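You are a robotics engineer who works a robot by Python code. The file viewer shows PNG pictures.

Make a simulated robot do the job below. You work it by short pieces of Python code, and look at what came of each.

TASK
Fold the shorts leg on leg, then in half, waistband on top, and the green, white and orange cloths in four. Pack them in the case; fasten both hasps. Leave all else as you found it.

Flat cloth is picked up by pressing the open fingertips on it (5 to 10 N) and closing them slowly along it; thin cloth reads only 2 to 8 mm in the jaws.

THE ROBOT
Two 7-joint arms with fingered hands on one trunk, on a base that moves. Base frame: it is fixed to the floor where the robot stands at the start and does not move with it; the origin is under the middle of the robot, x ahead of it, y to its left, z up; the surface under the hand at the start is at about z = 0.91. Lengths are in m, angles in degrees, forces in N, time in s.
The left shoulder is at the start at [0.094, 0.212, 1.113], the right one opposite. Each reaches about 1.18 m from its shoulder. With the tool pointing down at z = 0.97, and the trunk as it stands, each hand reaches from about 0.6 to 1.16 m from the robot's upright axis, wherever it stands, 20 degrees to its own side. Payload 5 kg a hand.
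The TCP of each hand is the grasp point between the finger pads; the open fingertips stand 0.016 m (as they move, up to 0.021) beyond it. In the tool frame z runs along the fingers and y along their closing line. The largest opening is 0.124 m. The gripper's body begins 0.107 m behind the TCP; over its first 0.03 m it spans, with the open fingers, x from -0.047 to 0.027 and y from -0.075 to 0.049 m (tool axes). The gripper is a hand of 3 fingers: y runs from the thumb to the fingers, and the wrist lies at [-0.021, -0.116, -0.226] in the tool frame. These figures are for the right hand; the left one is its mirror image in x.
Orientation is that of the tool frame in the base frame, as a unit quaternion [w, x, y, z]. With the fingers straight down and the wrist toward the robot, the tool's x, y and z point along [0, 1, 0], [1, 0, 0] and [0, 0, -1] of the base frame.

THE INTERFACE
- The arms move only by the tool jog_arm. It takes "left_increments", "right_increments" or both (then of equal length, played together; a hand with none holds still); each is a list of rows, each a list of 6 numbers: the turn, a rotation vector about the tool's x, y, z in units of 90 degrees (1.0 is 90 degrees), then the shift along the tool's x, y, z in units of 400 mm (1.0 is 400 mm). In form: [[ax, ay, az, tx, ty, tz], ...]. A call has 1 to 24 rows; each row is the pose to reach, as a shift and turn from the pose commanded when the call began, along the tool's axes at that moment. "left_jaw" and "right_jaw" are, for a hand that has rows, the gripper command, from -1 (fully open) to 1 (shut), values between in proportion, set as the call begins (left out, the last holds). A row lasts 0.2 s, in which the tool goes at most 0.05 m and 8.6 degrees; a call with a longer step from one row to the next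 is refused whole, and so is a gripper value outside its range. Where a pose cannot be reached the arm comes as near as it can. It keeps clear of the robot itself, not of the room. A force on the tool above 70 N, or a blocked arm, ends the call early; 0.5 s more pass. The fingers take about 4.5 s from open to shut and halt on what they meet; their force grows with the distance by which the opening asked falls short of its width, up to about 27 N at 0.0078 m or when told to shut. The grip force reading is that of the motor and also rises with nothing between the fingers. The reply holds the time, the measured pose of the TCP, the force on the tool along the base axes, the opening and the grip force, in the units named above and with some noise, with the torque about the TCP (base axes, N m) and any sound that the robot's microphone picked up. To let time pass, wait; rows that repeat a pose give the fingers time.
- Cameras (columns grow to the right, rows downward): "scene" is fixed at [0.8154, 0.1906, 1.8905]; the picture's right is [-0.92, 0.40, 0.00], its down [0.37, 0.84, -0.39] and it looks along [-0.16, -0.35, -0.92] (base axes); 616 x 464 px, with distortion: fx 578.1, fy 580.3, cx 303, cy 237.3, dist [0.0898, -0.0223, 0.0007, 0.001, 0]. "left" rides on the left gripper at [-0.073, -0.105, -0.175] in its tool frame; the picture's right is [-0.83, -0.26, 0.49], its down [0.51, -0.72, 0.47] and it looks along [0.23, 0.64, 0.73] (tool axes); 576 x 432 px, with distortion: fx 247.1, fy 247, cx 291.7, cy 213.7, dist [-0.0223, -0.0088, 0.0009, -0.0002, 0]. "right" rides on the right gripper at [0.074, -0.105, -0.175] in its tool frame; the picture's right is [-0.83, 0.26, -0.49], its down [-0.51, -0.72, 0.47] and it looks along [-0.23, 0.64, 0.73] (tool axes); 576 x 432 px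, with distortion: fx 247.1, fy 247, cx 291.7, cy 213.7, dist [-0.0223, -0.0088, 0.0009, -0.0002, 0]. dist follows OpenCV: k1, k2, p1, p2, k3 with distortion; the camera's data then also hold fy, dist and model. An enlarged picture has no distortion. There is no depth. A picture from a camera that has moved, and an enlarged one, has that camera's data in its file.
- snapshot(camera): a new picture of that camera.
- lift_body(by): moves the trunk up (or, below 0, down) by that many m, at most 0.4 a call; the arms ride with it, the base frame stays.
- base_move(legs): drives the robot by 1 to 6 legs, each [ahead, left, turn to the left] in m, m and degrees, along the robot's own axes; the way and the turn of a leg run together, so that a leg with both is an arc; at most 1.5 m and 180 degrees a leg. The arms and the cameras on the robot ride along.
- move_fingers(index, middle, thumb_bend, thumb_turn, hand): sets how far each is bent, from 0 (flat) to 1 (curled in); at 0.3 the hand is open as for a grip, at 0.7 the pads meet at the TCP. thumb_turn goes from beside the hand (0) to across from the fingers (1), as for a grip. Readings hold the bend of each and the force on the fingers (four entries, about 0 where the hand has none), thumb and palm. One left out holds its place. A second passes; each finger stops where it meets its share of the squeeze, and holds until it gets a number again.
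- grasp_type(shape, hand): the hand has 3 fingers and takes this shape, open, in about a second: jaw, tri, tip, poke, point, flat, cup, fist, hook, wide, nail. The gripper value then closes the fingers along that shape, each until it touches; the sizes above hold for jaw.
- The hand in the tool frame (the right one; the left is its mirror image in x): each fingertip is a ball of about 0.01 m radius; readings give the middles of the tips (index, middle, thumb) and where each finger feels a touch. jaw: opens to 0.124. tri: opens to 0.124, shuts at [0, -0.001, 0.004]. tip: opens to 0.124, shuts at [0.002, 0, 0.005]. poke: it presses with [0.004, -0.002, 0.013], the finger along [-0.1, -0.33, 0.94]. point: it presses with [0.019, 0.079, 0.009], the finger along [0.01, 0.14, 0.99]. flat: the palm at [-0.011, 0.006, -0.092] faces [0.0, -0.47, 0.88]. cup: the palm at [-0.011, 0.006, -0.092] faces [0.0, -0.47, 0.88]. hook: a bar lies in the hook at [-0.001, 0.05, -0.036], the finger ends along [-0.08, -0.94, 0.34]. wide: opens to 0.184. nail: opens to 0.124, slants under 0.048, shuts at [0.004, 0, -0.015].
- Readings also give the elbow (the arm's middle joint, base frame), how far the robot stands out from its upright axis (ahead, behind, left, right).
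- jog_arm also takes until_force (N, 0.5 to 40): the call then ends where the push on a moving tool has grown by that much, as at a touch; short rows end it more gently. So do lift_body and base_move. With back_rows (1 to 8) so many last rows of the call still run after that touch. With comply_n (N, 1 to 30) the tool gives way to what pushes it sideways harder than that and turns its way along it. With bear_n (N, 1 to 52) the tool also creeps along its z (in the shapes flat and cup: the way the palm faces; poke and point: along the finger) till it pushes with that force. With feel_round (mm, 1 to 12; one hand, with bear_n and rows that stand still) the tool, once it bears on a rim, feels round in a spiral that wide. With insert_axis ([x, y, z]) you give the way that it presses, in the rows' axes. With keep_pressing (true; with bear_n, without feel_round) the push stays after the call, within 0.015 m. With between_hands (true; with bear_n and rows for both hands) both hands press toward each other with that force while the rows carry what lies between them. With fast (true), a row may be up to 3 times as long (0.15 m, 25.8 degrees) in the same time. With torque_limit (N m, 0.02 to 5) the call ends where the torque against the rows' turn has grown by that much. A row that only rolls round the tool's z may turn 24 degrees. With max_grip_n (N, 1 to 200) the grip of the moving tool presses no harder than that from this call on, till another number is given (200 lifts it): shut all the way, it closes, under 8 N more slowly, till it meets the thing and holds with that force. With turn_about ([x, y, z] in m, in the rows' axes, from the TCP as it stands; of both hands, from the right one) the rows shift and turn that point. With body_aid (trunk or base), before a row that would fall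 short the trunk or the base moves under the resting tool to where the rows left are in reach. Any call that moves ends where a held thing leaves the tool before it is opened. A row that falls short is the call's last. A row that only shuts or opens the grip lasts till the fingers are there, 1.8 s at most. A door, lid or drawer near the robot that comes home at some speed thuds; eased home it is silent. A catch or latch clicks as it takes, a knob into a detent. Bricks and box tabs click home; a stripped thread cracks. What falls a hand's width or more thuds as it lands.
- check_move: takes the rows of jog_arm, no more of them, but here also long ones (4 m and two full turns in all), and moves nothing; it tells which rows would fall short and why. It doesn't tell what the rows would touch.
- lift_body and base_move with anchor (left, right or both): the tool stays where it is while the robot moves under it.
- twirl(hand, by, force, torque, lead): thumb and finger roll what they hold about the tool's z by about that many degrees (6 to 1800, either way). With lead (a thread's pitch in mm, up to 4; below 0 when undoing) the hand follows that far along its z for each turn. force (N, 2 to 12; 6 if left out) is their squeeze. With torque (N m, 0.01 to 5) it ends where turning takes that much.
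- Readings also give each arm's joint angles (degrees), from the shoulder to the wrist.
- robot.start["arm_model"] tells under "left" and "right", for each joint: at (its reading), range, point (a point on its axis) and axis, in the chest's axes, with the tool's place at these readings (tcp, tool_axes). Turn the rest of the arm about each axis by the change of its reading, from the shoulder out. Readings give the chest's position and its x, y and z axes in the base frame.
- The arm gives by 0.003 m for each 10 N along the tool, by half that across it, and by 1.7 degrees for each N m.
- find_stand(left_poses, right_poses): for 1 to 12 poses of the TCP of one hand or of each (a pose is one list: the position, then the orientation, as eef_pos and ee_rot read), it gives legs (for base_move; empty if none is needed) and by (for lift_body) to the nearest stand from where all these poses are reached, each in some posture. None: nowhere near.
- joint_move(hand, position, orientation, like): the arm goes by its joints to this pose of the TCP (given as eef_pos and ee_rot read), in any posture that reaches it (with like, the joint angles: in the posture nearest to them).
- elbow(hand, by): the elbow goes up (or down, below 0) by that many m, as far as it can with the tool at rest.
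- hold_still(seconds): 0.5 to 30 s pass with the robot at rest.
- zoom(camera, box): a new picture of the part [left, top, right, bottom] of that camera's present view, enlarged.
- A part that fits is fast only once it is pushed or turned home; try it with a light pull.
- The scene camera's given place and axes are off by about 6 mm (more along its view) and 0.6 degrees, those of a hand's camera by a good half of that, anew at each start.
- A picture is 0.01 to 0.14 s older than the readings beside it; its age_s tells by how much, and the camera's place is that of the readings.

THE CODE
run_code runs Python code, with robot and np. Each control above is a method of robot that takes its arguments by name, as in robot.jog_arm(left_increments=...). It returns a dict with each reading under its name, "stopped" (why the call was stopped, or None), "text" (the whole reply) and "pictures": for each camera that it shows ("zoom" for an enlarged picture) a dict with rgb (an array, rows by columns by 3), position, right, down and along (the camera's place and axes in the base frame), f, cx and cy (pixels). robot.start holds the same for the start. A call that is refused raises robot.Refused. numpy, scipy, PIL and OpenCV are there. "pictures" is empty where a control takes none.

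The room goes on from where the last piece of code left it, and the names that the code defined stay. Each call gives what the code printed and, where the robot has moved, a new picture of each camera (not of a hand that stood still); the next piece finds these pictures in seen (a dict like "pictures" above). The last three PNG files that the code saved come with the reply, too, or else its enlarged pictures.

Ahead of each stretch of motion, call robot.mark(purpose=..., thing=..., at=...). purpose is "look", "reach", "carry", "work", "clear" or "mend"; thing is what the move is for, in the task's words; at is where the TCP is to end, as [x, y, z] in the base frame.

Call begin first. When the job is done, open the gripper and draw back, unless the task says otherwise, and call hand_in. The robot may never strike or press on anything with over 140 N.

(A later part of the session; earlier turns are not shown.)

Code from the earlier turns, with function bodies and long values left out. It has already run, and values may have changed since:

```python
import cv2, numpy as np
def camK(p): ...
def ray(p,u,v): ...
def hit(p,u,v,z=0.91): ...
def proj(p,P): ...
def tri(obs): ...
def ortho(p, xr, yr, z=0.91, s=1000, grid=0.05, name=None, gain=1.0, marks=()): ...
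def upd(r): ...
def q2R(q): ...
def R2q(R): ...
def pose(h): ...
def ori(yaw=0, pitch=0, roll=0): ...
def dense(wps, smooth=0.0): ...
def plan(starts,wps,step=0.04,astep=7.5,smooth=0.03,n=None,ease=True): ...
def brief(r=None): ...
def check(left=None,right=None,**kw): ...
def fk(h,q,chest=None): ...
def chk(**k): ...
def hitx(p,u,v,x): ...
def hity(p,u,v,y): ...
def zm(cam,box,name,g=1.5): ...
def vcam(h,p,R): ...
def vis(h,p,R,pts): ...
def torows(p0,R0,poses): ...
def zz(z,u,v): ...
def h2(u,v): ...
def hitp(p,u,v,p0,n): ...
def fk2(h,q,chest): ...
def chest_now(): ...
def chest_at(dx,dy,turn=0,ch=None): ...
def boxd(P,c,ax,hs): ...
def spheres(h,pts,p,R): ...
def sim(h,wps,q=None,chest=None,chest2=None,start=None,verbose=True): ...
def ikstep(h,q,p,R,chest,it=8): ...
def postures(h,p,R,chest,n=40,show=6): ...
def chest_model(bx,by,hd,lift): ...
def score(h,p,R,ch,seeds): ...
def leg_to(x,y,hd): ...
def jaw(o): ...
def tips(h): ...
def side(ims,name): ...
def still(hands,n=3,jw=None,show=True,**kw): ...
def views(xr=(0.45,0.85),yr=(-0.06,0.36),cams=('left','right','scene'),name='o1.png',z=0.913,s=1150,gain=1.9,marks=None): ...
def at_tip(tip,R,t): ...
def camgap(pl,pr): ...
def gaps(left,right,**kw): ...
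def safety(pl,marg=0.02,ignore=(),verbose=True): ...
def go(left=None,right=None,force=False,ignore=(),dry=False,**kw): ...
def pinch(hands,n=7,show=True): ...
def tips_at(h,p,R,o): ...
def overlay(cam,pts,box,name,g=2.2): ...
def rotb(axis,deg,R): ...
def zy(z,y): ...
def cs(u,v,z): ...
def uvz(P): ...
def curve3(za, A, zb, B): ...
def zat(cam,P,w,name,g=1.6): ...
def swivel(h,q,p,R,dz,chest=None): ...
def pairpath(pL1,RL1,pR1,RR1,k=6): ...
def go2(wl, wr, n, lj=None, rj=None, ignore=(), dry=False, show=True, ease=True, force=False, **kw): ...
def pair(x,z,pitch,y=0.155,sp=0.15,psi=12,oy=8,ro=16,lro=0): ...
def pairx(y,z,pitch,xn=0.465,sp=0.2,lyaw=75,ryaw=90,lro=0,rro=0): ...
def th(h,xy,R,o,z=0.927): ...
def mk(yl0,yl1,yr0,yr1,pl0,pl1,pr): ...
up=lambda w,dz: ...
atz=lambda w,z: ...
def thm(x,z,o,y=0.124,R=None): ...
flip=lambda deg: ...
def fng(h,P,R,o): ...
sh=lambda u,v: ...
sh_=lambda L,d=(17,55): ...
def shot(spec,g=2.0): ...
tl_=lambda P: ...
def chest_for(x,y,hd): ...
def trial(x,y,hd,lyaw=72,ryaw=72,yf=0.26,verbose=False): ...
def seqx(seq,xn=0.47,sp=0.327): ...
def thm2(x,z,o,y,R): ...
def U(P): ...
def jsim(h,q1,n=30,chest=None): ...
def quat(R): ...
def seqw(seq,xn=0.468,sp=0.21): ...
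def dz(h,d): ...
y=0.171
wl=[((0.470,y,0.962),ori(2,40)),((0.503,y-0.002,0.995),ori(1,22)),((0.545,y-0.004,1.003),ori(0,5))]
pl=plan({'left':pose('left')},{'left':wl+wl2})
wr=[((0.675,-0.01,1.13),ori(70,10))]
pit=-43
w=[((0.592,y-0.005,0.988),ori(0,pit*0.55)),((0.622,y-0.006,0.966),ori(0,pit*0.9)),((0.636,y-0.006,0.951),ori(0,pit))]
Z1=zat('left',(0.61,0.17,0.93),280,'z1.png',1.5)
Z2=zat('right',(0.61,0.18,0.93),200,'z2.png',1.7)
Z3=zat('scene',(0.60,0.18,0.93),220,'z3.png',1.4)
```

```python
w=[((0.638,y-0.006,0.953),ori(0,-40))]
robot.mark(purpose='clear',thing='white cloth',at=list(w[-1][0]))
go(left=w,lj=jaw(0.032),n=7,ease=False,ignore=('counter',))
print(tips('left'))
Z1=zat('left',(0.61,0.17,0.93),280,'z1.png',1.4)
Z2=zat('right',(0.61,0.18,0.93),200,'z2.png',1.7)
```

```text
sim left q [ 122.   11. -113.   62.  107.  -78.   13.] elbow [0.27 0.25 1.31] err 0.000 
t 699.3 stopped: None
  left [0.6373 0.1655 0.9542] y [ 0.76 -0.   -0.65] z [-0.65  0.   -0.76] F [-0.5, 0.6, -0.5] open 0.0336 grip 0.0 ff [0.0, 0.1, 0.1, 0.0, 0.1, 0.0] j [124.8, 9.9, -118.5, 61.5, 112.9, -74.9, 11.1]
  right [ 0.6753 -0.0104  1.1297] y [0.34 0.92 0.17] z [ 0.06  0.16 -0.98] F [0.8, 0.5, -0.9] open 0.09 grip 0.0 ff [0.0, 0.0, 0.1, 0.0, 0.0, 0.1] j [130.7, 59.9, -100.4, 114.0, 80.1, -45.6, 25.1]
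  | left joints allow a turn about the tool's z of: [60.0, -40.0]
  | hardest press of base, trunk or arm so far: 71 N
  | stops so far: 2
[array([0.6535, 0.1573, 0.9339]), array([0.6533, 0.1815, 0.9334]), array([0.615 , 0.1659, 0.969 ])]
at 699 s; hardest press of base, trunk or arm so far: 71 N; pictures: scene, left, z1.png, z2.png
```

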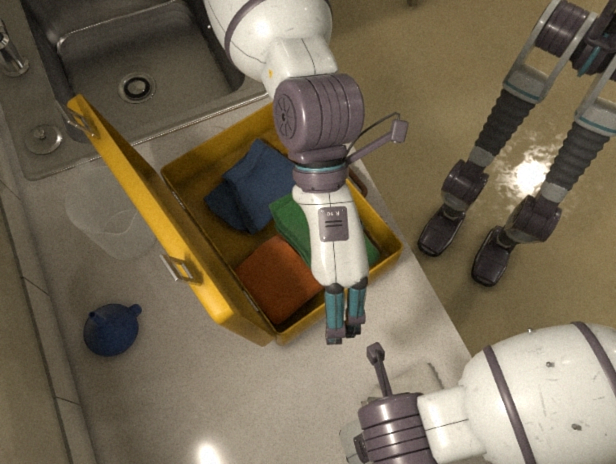

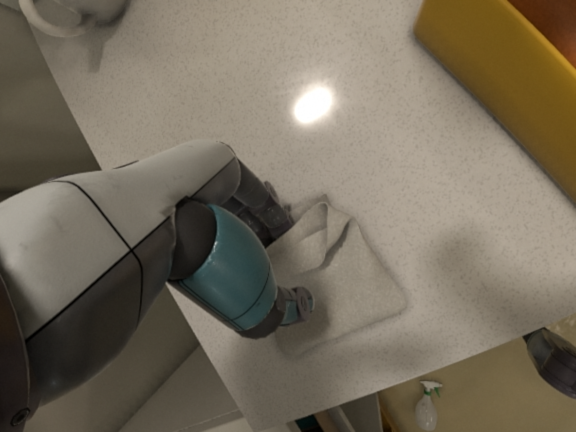

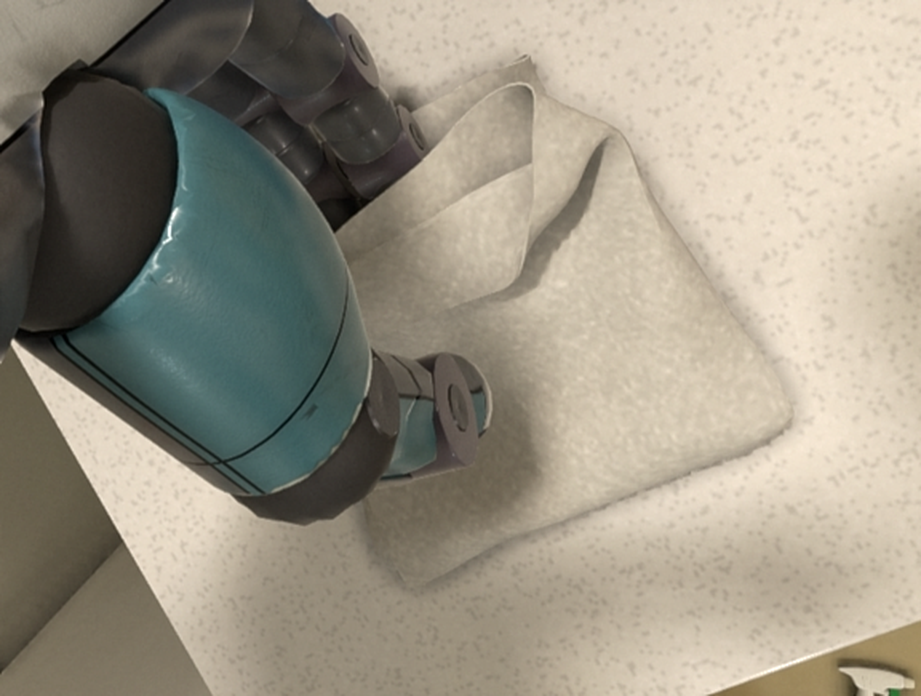

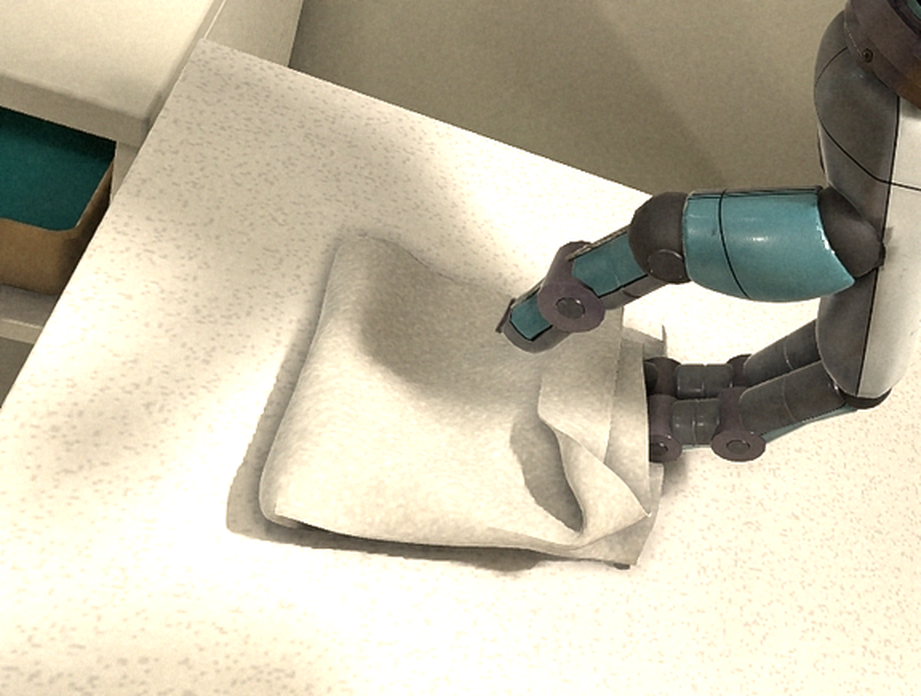

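```python
print(tri([zz(Z1,520,283),zz(Z2,541,412)]))
print(tri([zz(Z1,531,86),zz(Z2,650,515)]))
print(tri([zz(Z1,610,135),zz(Z2,583,540)]))
print(tri([zz(Z1,527,55),zz(Z2,636,566)]))
print(tri([zz(Z1,790,410),zz(Z2,265,500)]))
print(tri([zz(Z1,420,590),zz(Z2,345,238)]))
Z1=zm('left',[270,180,390,270],'z1.png',1.6)
Z2=zat('right',(0.65,0.14,0.93),96,'z2.png',1.7)
```

```text
(array([0.6278, 0.1337, 0.9671]), [0.003025938887262288, 0.0030259388872623])
(array([0.6688, 0.1067, 0.9593]), [0.004421548028318188, 0.0044215480283182895])
(array([0.6482, 0.0965, 0.9531]), [0.004838914752896181, 0.004838914752896256])
(array([0.6764, 0.1063, 0.925 ]), [0.004416348770766313, 0.004416348770766169])
(array([0.5576, 0.0963, 0.941 ]), [0.0016473958293806905, 0.0016473958293808215])
(array([0.5568, 0.2124, 0.9423]), [0.003984135064739958, 0.003984135064739882])
at 699 s; hardest press of base, trunk or arm so far: 71 N; pictures: z1.png, z2.png
```

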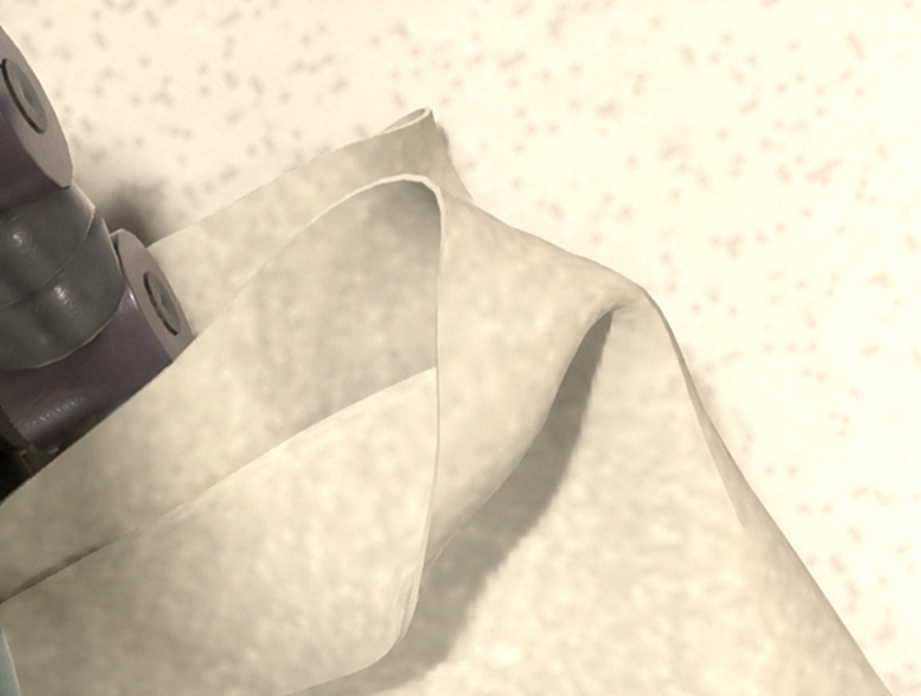

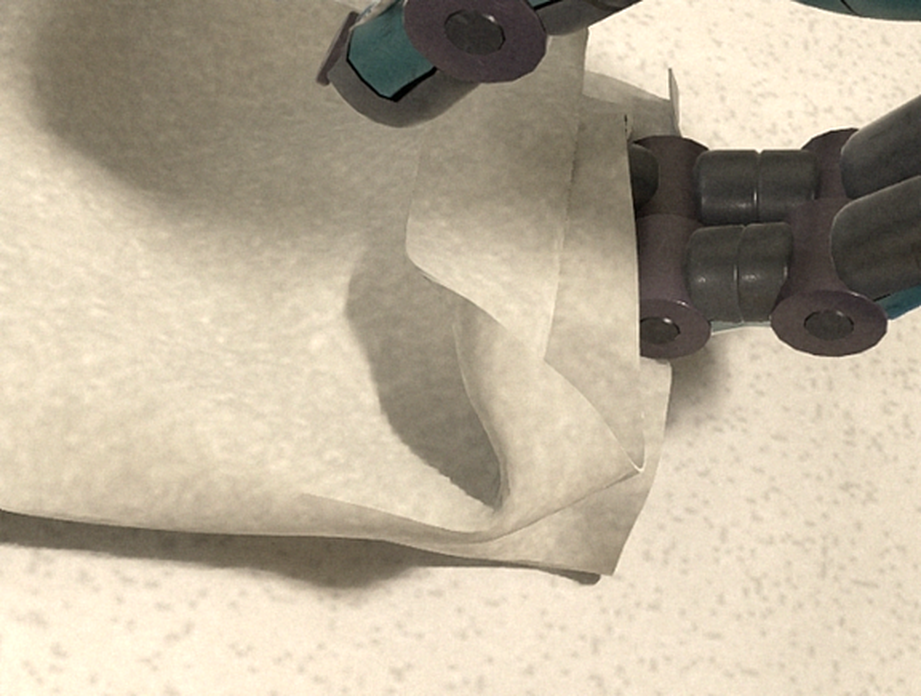

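```python
ol=0.0336
wl=[thm2(0.611,0.953,ol,0.156,ori(0,-25)),thm2(0.645,0.944,ol,0.131,ori(0,-17)),thm2(0.688,0.939,ol,0.107,ori(0,-10))]
wr=[((0.655,-0.13,1.17),ori(70,15))]
pl=plan({'left':pose('left'),'right':pose('right')},{'left':wl,'right':wr},n=12,smooth=0.015)
g=[round(camgap(a,b),3) for a,b in zip(pl['left'],pl['right'])];print(g)
print(go(left=wl,right=wr,n=12,smooth=0.015,dry=True,ignore=('counter',)))
```

```text
[0.05, 0.062, 0.074, 0.086, 0.096, 0.103, 0.104, 0.104, 0.106, 0.108, 0.111, 0.112]
 sim left q [ 121.   16. -110.   78.   85.  -50.   32.] elbow [0.24 0.28 1.3 ] err 0.000 
 sim right q [127.  78. -91. 124.  86. -47.  16.] elbow [ 0.52 -0.72  1.29] err 0.000 
True
at 699 s; hardest press of base, trunk or arm so far: 71 N; pictures: none, as the robot has not moved
```

```python
robot.mark(purpose='work',thing='white cloth',at=wl[-1][0].round(3).tolist())
go(left=wl,right=wr,n=12,smooth=0.015,ignore=('counter',))
Z1=zat('left',(0.62,0.16,0.93),300,'z1.png',1.4)
Z2=zat('right',(0.62,0.17,0.93),150,'z2.png',1.6)
```

```text
sim left q [ 121.   16. -110.   78.   85.  -50.   32.] elbow [0.24 0.28 1.3 ] err 0.000 
 sim right q [127.  78. -91. 124.  86. -47.  16.] elbow [ 0.52 -0.72  1.29] err 0.000 
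t 702.5 stopped: None
  left [0.7157 0.1075 0.9379] y [ 0.99  0.   -0.17] z [-0.17 -0.   -0.99] F [-0.5, 0.5, -0.2] open 0.0336 grip 0.0 ff [0.0, 0.0, 0.0, 0.0, 0.0, 0.1] j [127.3, 13.4, -120.4, 77.8, 93.5, -42.3, 32.5]
  right [ 0.6553 -0.13    1.1703] y [0.33 0.91 0.26] z [ 0.09  0.25 -0.96] F [-0.1, 0.3, -0.7] open 0.09 grip 0.1 ff [0.1, 0.1, 0.1, 0.0, 0.0, 0.1] j [134.0, 77.4, -98.1, 124.4, 86.6, -45.4, 15.8]
  | left joints allow a turn about the tool's z of: [90.0, -130.0]
  | right joints allow a turn about the tool's z of: [140.0, -190.0]
  | hardest press of base, trunk or arm so far: 71 N
  | stops so far: 2
at 703 s; hardest press of base, trunk or arm so far: 71 N; pictures: scene, right, left, z1.png, z2.png
```

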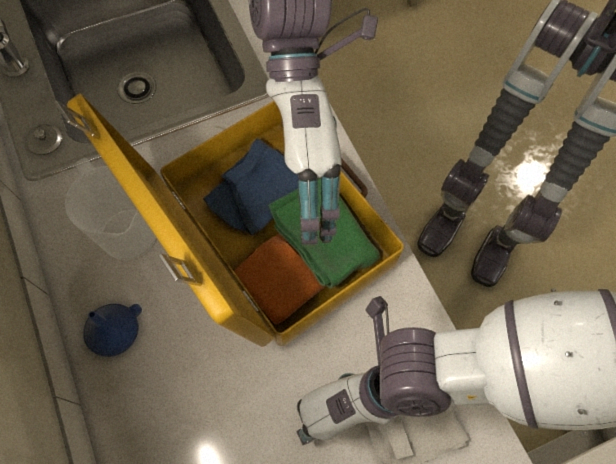

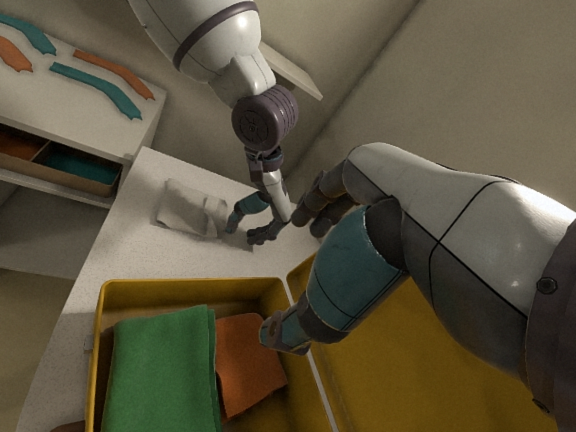

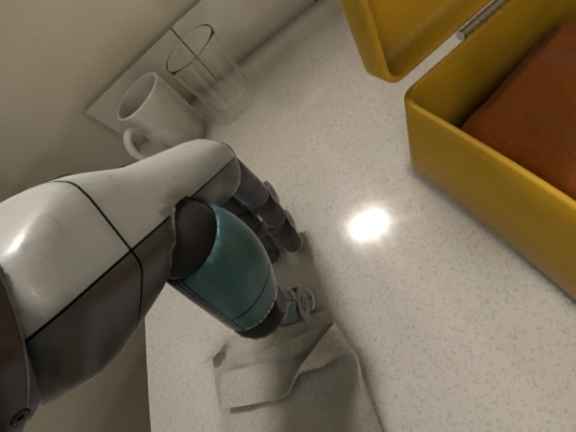

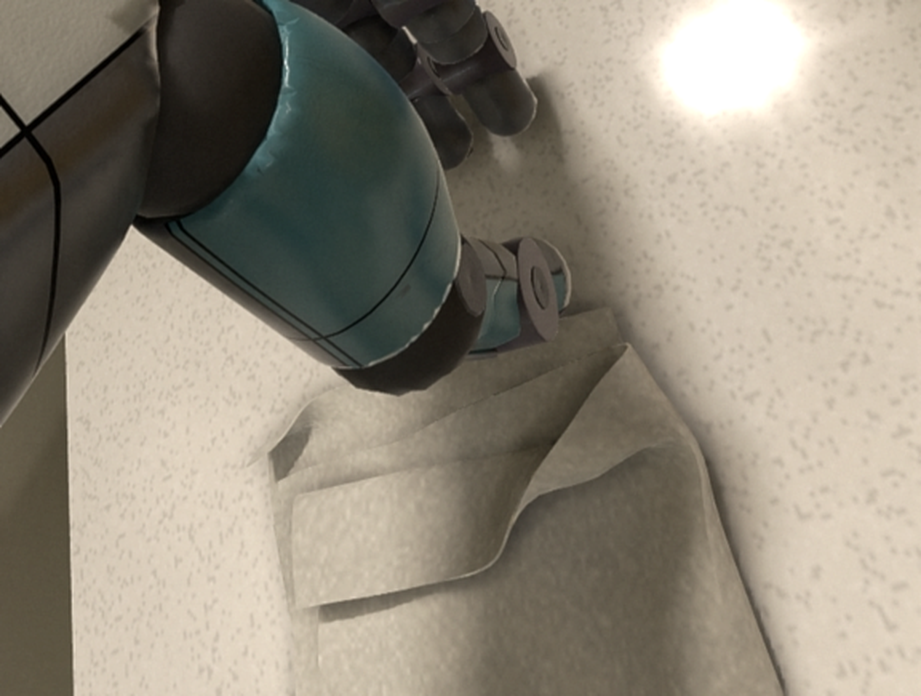

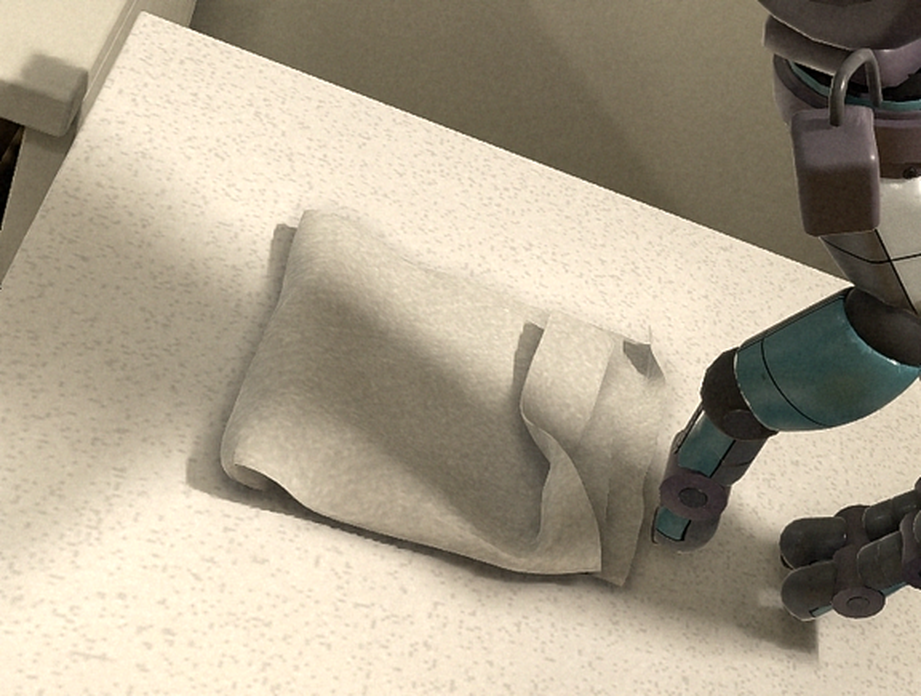

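```python
prs=[('flap hem corner',(300,607),(549,314)),('flap tip',(492,565),(522,398)),('flap foldend',(627,344),(600,571)),('kink',(672,437),(538,556)),('bottom far fold',(610,308),(624,584)),('flap hinge hem',(294,497),(614,338)),('far top corner',(268,455),(652,345))]
for n,a,b in prs:
    X,e=tri([zz(Z1,*a),zz(Z2,*b)]);print(n,X.round(3),np.round(e,4),'L@.925',hit(*zz(Z1,*a),0.925).round(3),'R@.925',hit(*zz(Z2,*b),0.925).round(3))
print(Z1['position'],Z2['position'])
Z3=zat('scene',(0.62,0.18,0.93),130,'z3.png',1.4)
Z2b=zat('right',(0.64,0.17,0.93),96,'z2.png',1.6)
```

```text
flap hem corner [0.638 0.188 0.949] [0.005 0.005] L@.925 [0.635 0.215 0.925] R@.925 [0.647 0.209 0.925]
flap tip [0.631 0.132 0.954] [0.0025 0.0025] L@.925 [0.627 0.151 0.925] R@.925 [0.64  0.161 0.925]
flap foldend [0.666 0.09  0.928] [0.0059 0.0059] L@.925 [0.661 0.094 0.925] R@.925 [0.672 0.09  0.925]
kink [0.643 0.086 0.934] [0.0064 0.0064] L@.925 [0.637 0.093 0.925] R@.925 [0.651 0.09  0.925]
bottom far fold [0.677 0.093 0.92 ] [0.006 0.006] L@.925 [0.671 0.094 0.925] R@.925 [0.681 0.087 0.925]
flap hinge hem [0.662 0.185 0.949] [0.0046 0.0046] L@.925 [0.661 0.21  0.925] R@.925 [0.673 0.208 0.925]
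far top corner [0.675 0.189 0.949] [0.0064 0.0064] L@.925 [0.675 0.217 0.925] R@.925 [0.688 0.211 0.925]
[0.6419 0.0328 1.1298] [ 0.5346 -0.2429  1.3099]
at 703 s; hardest press of base, trunk or arm so far: 71 N; pictures: z3.png, z2.png
```

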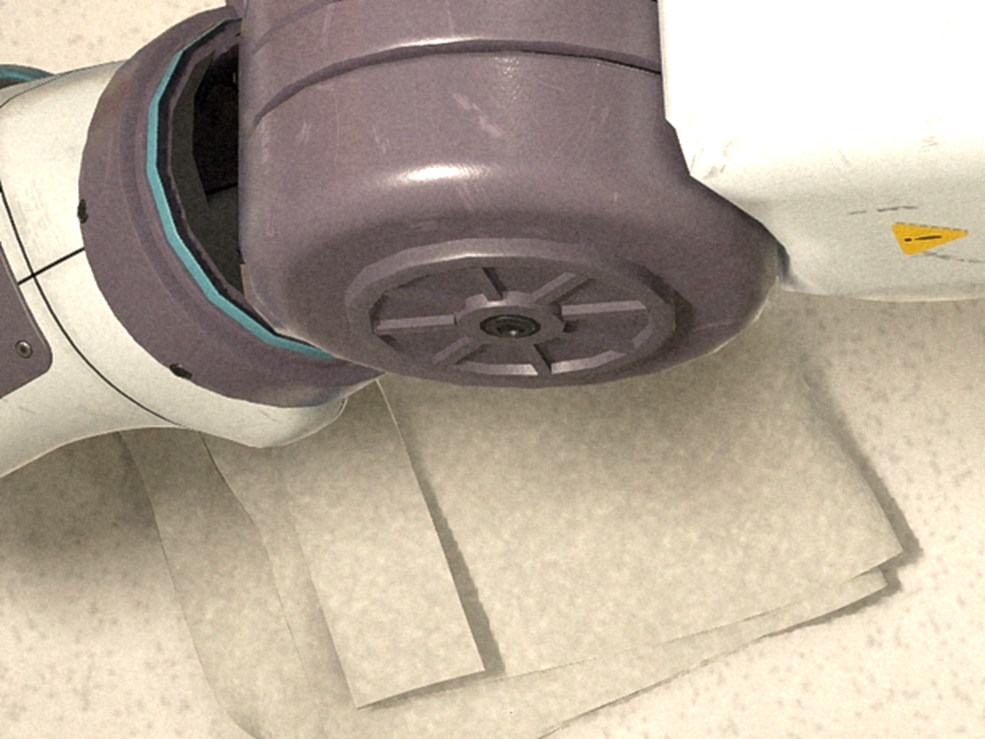

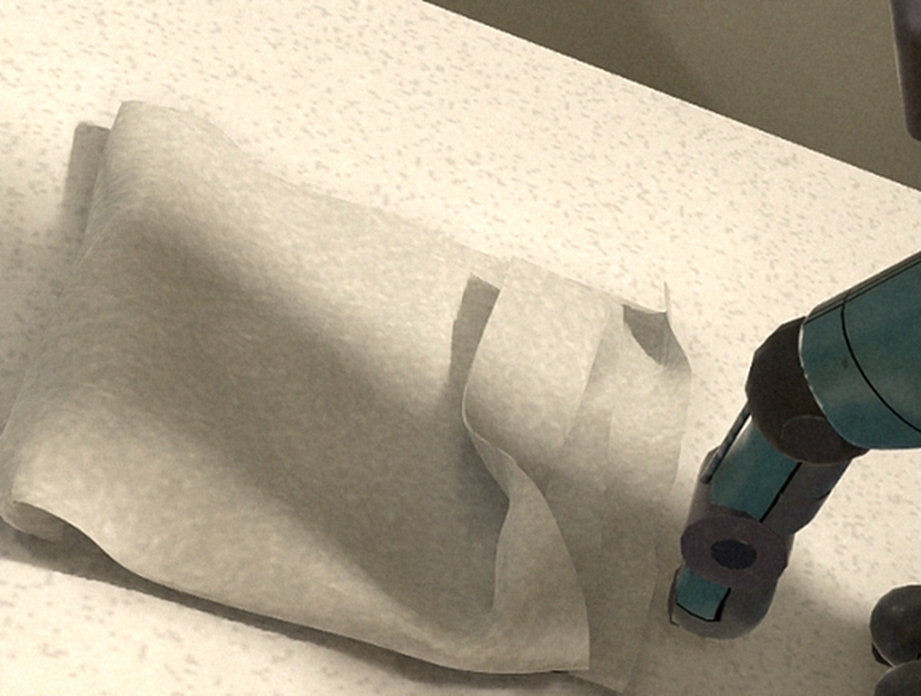

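```python
Rs=ori(0,16)
wl=[thm2(0.68,0.972,ol,0.115,ori(0,-3)),thm2(0.61,0.968,ol,0.146,ori(0,13)),thm2(0.600,0.945,ol,0.148,Rs),thm2(0.609,0.931,ol,0.147,Rs)]
robot.mark(purpose='mend',thing='white cloth',at=wl[-1][0].round(3).tolist())
go(left=wl,step=0.022,smooth=0.015,ignore=('counter',))
print(tips('left'))
Z1=zat('left',(0.63,0.15,0.93),140,'z1.png',1.6)
Z2=zat('right',(0.63,0.16,0.93),96,'z2.png',1.7)
```

```text
sim left q [ 119.   37. -112.  106.   35.  -35.   69.] elbow [0.1  0.37 1.28] err 0.000 
t 704.9 stopped: None
  left [0.6329 0.1468 0.9413] y [0.96 0.   0.27] z [ 0.27 -0.   -0.96] F [-0.7, 0.1, 0.0] open 0.0336 grip 0.1 ff [0.0, 0.0, 0.0, 0.0, 0.0, 0.0] j [121.6, 35.7, -116.2, 105.3, 33.1, -32.8, 74.3]
  right [ 0.6544 -0.1296  1.1705] y [0.33 0.91 0.26] z [ 0.09  0.25 -0.96] F [0.2, 0.4, -0.7] open 0.09 grip 0.0 ff [0.0, 0.2, 0.0, 0.0, 0.0, 0.1] j [133.7, 77.4, -98.3, 124.4, 86.4, -45.1, 15.9]
  | left joints allow a turn about the tool's z of: [360.0, -140.0]
  | hardest press of base, trunk or arm so far: 71 N
  | stops so far: 2
[array([0.6588, 0.1388, 0.9435]), array([0.659 , 0.163 , 0.9429]), array([0.6082, 0.147 , 0.931 ])]
at 705 s; hardest press of base, trunk or arm so far: 71 N; pictures: scene, left, z1.png, z2.png
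```

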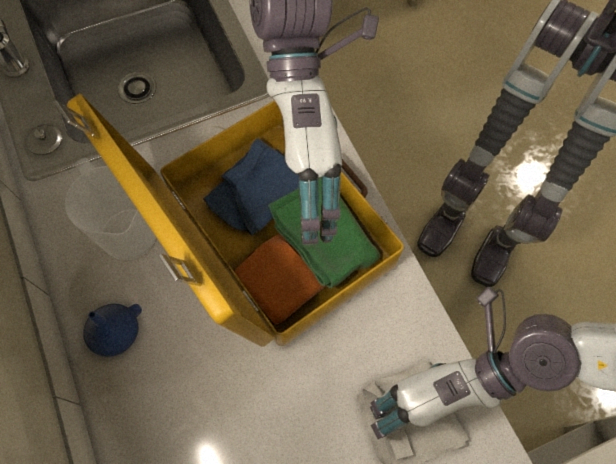

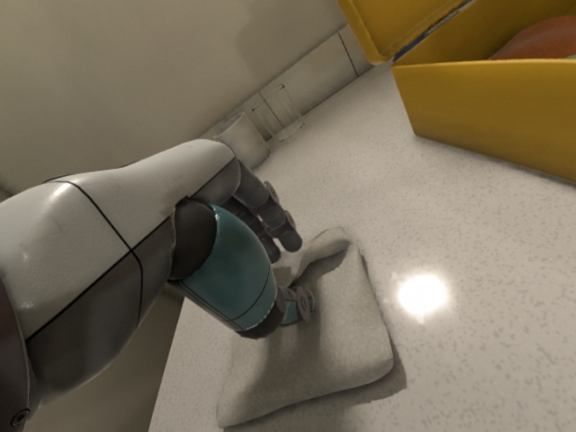

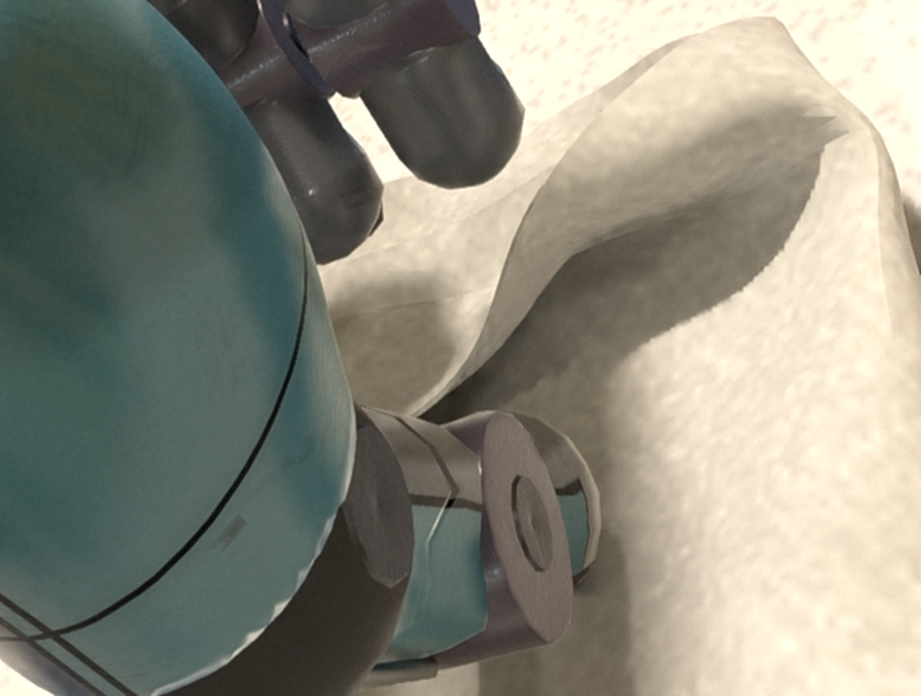

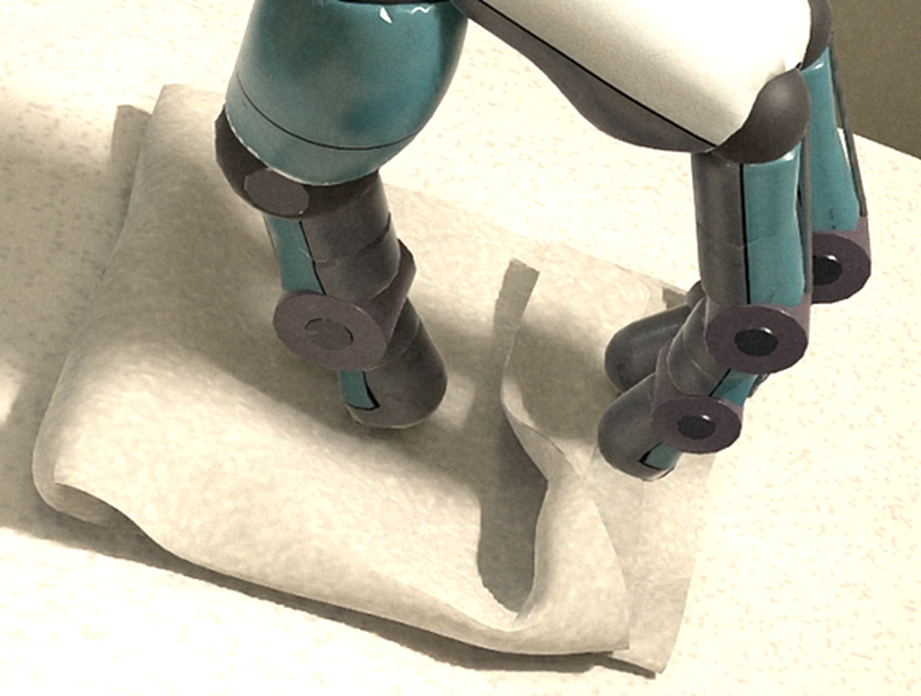

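```python
wl=[thm2(0.640,0.9295,ol,0.145,Rs),thm2(0.668,0.932,ol,0.143,Rs),thm2(0.697,0.933,ol,0.141,Rs)]
robot.mark(purpose='work',thing='white cloth',at=wl[-1][0].round(3).tolist())
go(left=wl,n=9,smooth=0.01,ignore=('counter',))
Z1=zat('left',(0.64,0.15,0.93),260,'z1.png',1.5)
Z2=zat('right',(0.63,0.16,0.93),110,'z2.png',1.6)
```

```text
sim left q [ 119.   27. -112.   92.   42.  -30.   65.] elbow [0.17 0.33 1.28] err 0.000 
t 707.1 stopped: None
  left [0.7221 0.1412 0.9434] y [ 0.96 -0.01  0.27] z [ 0.27  0.   -0.96] F [-0.5, 0.3, -0.1] open 0.0336 grip 0.1 ff [0.0, 0.0, 0.0, 0.0, 0.0, 0.0] j [122.5, 25.6, -117.4, 91.6, 41.1, -27.7, 70.2]
  right [ 0.6548 -0.1295  1.1701] y [0.33 0.91 0.26] z [ 0.09  0.24 -0.97] F [0.0, 0.3, -0.8] open 0.09 grip 0.2 ff [0.0, 0.0, 0.0, 0.0, 0.0, 0.1] j [133.9, 77.4, -98.2, 124.4, 86.5, -45.3, 15.9]
  | left joints allow a turn about the tool's z of: [30.0, -150.0]
  | hardest press of base, trunk or arm so far: 71 N
  | stops so far: 2
at 707 s; hardest press of base, trunk or arm so far: 71 N; pictures: scene, left, z1.png, z2.png
```

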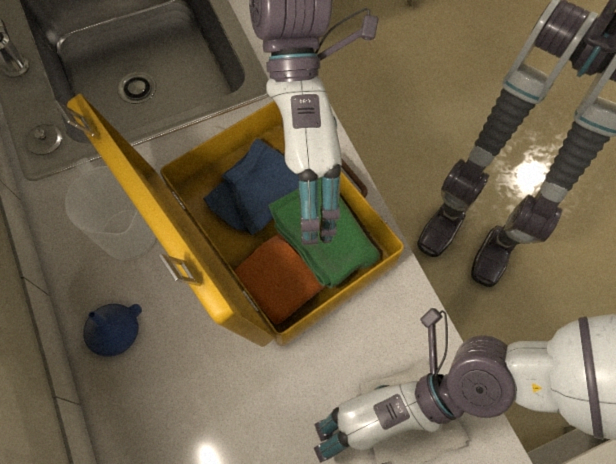

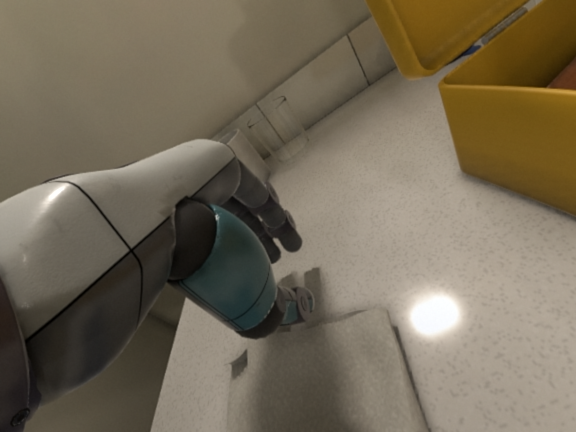

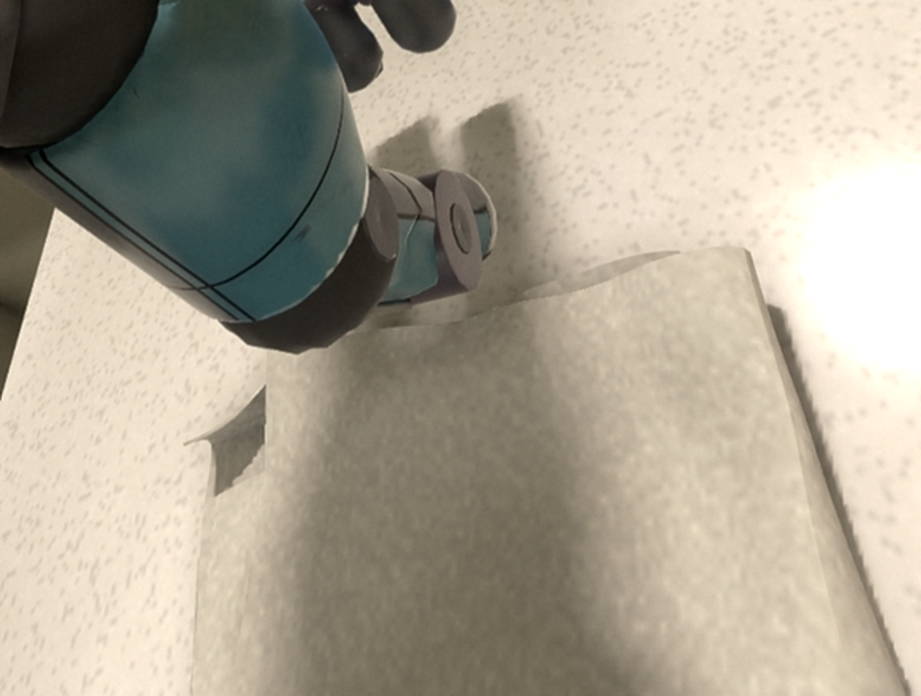

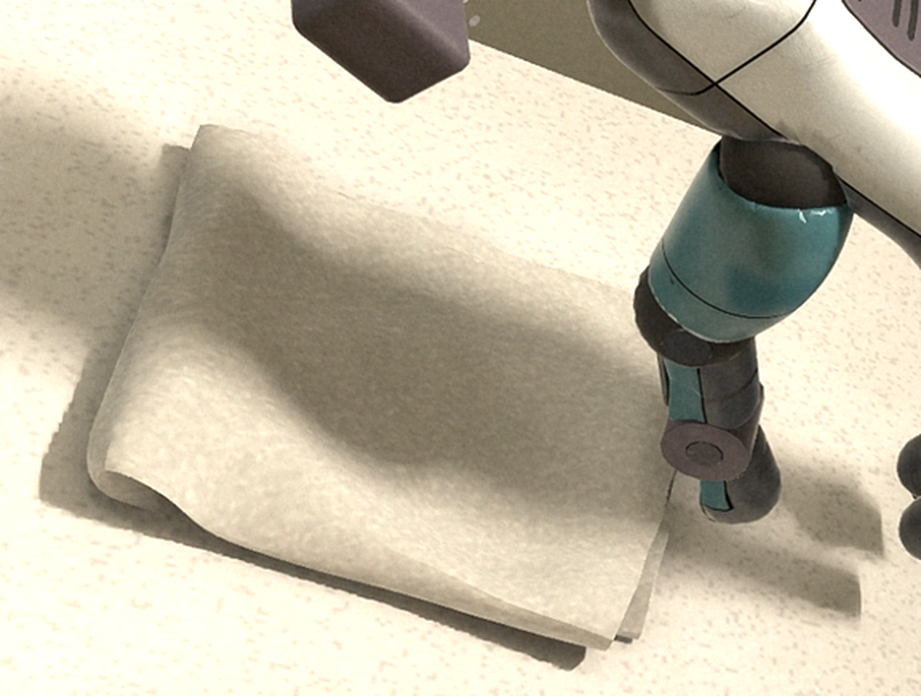

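```python
ol=0.124;y=0.166
wl=[((0.70,0.145,0.985),ori(0,14)),((0.58,0.16,1.0),ori(0,12)),fng('left',(0.58,y,0.975),ori(0,12),ol),fng('left',(0.579,y,0.945),ori(0,12),ol)]
robot.mark(purpose='reach',thing='white cloth',at=wl[-1][0].round(3).tolist())
go(left=wl,lj=-1,n=16,smooth=0.02,ignore=('counter',))
print(tips('left'))
Z1=zat('left',(0.59,0.16,0.92),240,'z1.png',1.5)
Z2=zat('right',(0.60,0.16,0.93),130,'z2.png',1.6)
Z3=zat('scene',(0.60,0.16,0.92),170,'z3.png',1.4)
```

```text
sim left q [ 118.   51. -111.  120.   37.  -39.   64.] elbow [-0.01  0.4   1.27] err 0.000 
t 710.8 stopped: None
  left [0.5081 0.1616 0.9342] y [0.98 0.   0.21] z [ 0.21 -0.   -0.98] F [-0.5, 0.2, -0.1] open 0.1179 grip 0.1 ff [0.1, 0.0, 0.1, 0.0, 0.0, 0.0] j [125.9, 47.7, -121.6, 120.0, 32.3, -35.3, 73.2]
  right [ 0.6546 -0.1297  1.1705] y [0.33 0.91 0.26] z [ 0.09  0.25 -0.96] F [0.0, 0.3, -0.3] open 0.09 grip 0.0 ff [0.0, 0.0, 0.0, 0.0, 0.1, 0.0] j [133.5, 77.4, -97.9, 124.4, 86.4, -45.3, 15.8]
  | left joints allow a turn about the tool's z of: [30.0, -130.0]
  | hardest press of base, trunk or arm so far: 71 N
  | stops so far: 2
[array([0.5784, 0.1531, 0.9451]), array([0.5787, 0.1768, 0.9438]), array([0.4386, 0.162 , 0.9177])]
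at 712 s; hardest press of base, trunk or arm so far: 71 N; pictures: scene, left, z1.png, z2.png, z3.png
```

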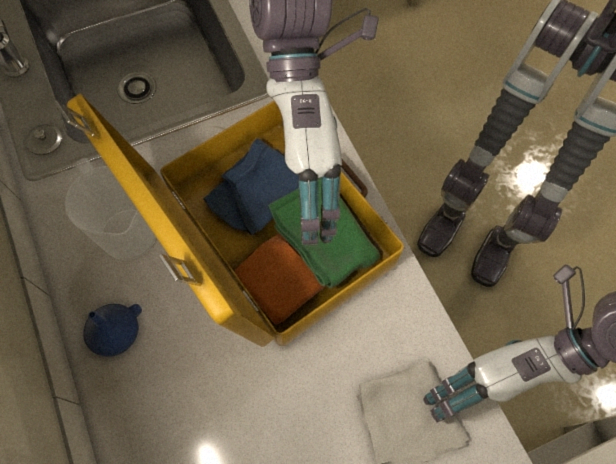

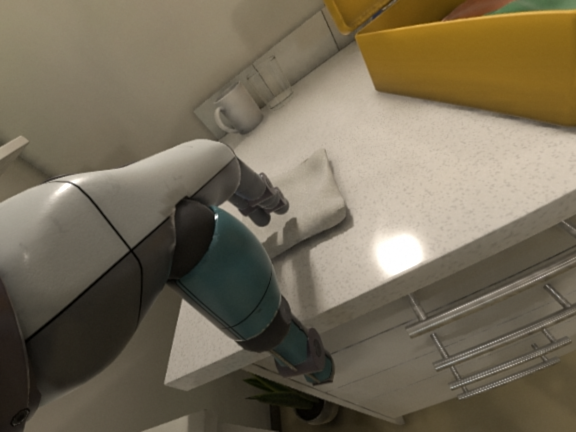

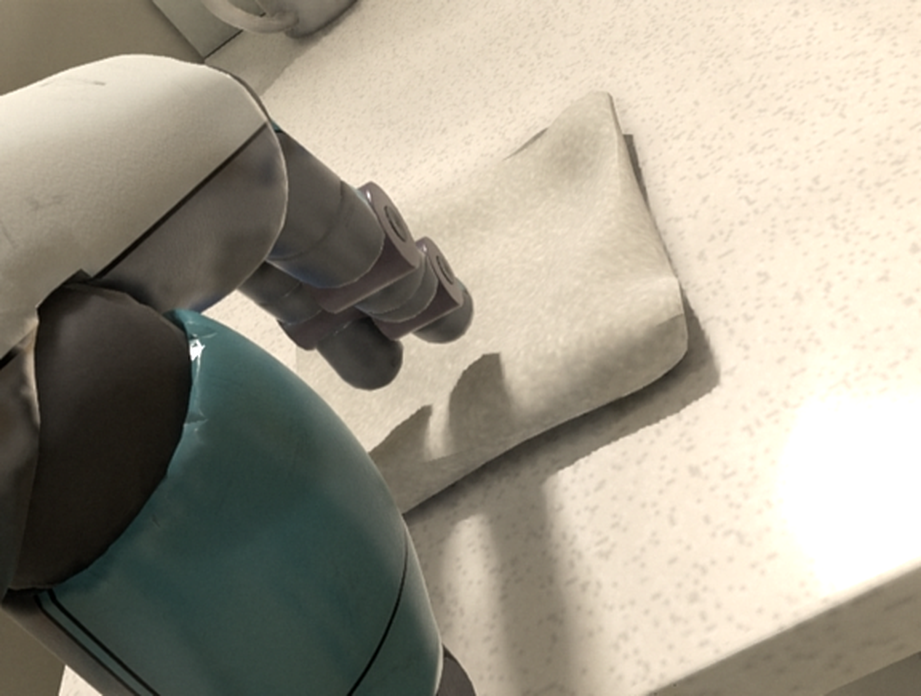

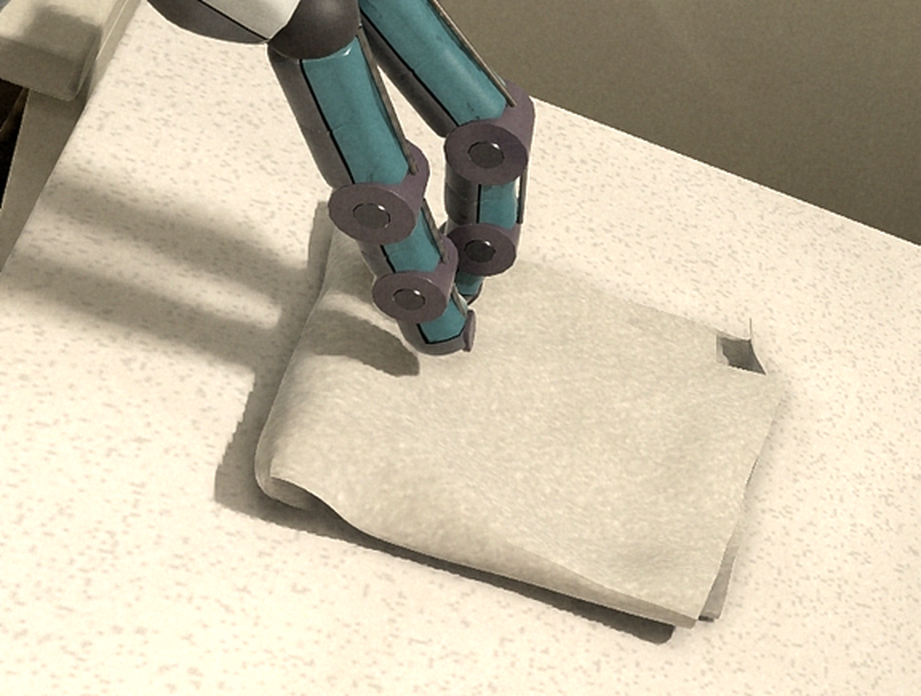

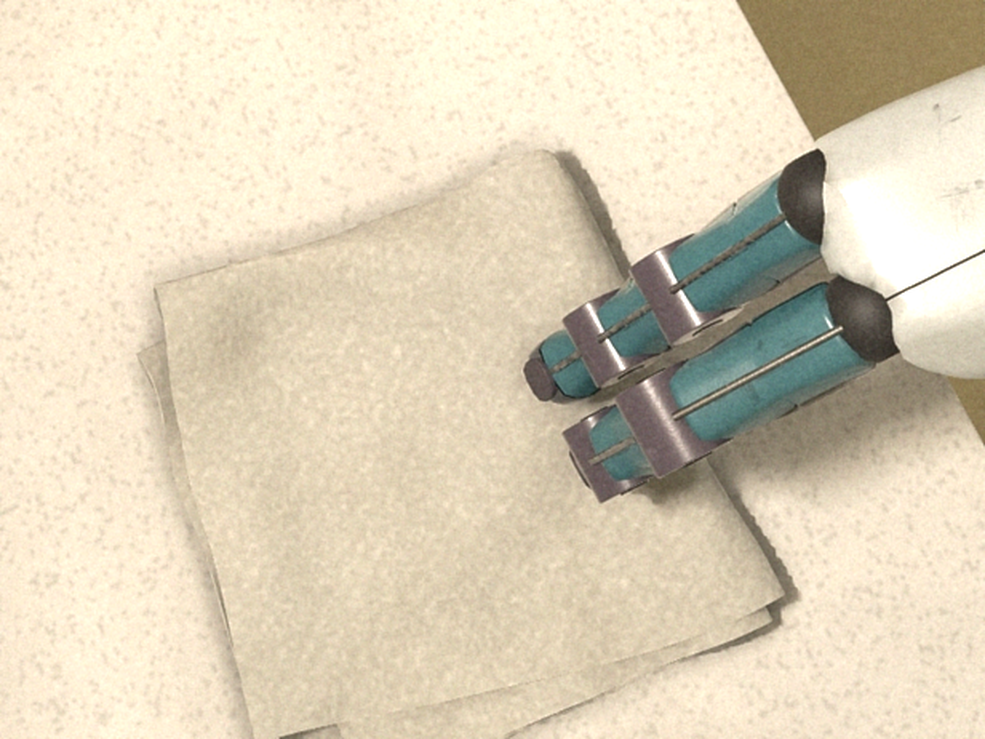

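```python
print(hit(*zz(Z1,405,513),0.913).round(3),hit(*zz(Z1,540,435),0.913).round(3),hit(*zz(Z1,665,372),0.915).round(3))
robot.mark(purpose='work',thing='white cloth',at=fng('left',(0.579,y,0.922),ori(0,12),ol)[0].round(3).tolist())
go(left=[fng('left',(0.579,y,0.919),ori(0,12),ol)],n=6,ease=False,until_force=1.5,ignore=('counter',))
print(tips('left'))
```

```text
[0.548 0.191 0.913] [0.548 0.146 0.913] [0.544 0.108 0.915]
 sim left q [ 119.   49. -117.  119.   31.  -37.   70.] elbow [0.   0.4  1.28] err 0.000 
t 713.8 stopped: stopped in row 6 (left hand): the force on the tool changed by as much as was asked; the commanded pose now lies on the row's line, as far along as the tool got
  left [0.5076 0.1628 0.9108] y [0.98 0.   0.21] z [ 0.21 -0.   -0.98] F [-0.6, 0.2, 0.9] open 0.1179 grip 0.1 ff [0.0, 0.0, 0.0, 0.1, 0.0, 0.0] j [122.6, 47.6, -121.2, 118.9, 28.5, -35.0, 74.8]
  right [ 0.6549 -0.1296  1.1699] y [0.33 0.91 0.26] z [ 0.09  0.24 -0.97] F [0.1, 0.4, -0.5] open 0.09 grip 0.0 ff [0.0, 0.0, 0.0, 0.1, 0.0, 0.0] j [133.3, 77.4, -98.1, 124.4, 86.2, -45.1, 15.9]
  | left joints allow a turn about the tool's z of: [30.0, -130.0]
  | hardest press of base, trunk or arm so far: 71 N
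  | stops so far: 2
  | stopped in row 6 (left hand): the force on the tool changed by as much as was asked; the commanded pose now lies on the row's line, as far along as the tool got
[array([0.5779, 0.1543, 0.9219]), array([0.5787, 0.1793, 0.9208]), array([0.4382, 0.1632, 0.8941])]
at 714 s; hardest press of base, trunk or arm so far: 71 N; pictures: scene, left
```

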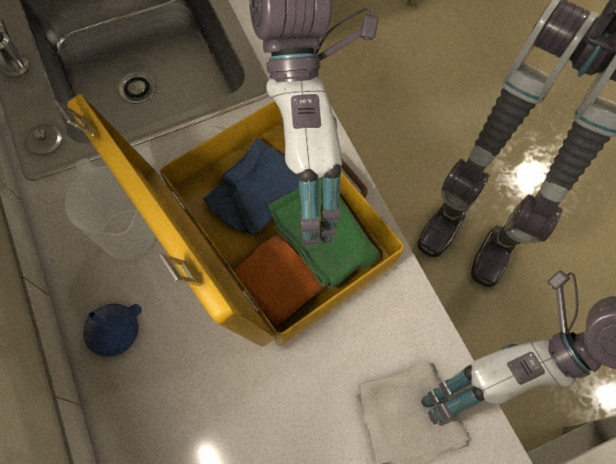

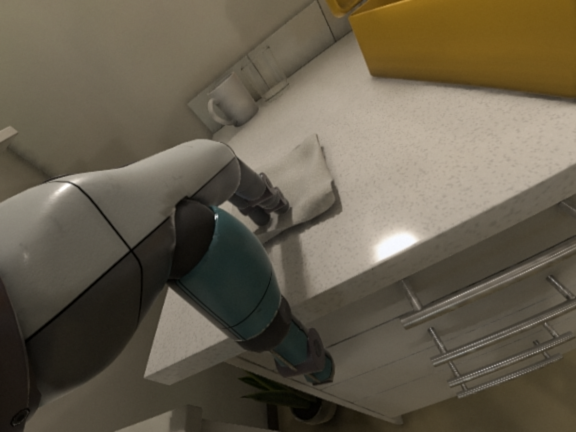

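```python
z0=0.9212
wl=[fng('left',(0.578-0.097*s,y,z0),ori(0,12+35*s),ol) for s in np.linspace(0.1,1,10)]
robot.mark(purpose='work',thing='white cloth',at=wl[-1][0].round(3).tolist())
print(go(left=wl,n=12,smooth=0.005,dry=True,ignore=('counter',)))
print([(w[0]+w[1]@np.array([0,-0.072,.002])).round(3) for w in wl[::3]])
go(left=wl,n=12,smooth=0.005,ignore=('counter',),until_force=8)
print(tips('left'))
Z1=zat('left',(0.47,0.16,0.91),220,'z1.png',1.8)
Z2=zat('right',(0.50,0.16,0.92),130,'z2.png',1.6)
```

```text
sim left q [ 71.  65. -87. 124. -56. -33. 116.] elbow [-0.18  0.37  1.1 ] err 0.000 
True
[array([0.429, 0.162, 0.886]), array([0.408, 0.162, 0.861]), array([0.393, 0.162, 0.838]), array([0.381, 0.162, 0.818])]
 sim left q [ 71.  65. -87. 124. -56. -33. 116.] elbow [-0.18  0.37  1.1 ] err 0.000 
t 718.0 stopped: None
  left [0.4272 0.1622 0.874 ] y [ 0.68 -0.01  0.73] z [ 0.73  0.01 -0.68] F [0.6, 0.0, 4.9] open 0.1155 grip 0.1 ff [0.0, 0.0, 0.0, 0.1, 0.0, 0.0] j [76.8, 65.0, -93.4, 124.7, -56.2, -35.1, 117.0]
  right [ 0.6548 -0.1299  1.1703] y [0.33 0.91 0.26] z [ 0.09  0.25 -0.96] F [0.4, 0.3, -0.3] open 0.09 grip 0.0 ff [0.0, 0.1, 0.1, 0.0, 0.0, 0.1] j [133.5, 77.4, -97.9, 124.4, 86.4, -45.3, 15.8]
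  | left joints allow a turn about the tool's z of: [30.0, -150.0]
  | hardest press of base, trunk or arm so far: 71 N
  | stops so far: 2
[array([0.4779, 0.1543, 0.9231]), array([0.4801, 0.1781, 0.9227]), array([0.3795, 0.1632, 0.8209])]
at 719 s; hardest press of base, trunk or arm so far: 71 N; pictures: scene, left, z1.png, z2.png
```

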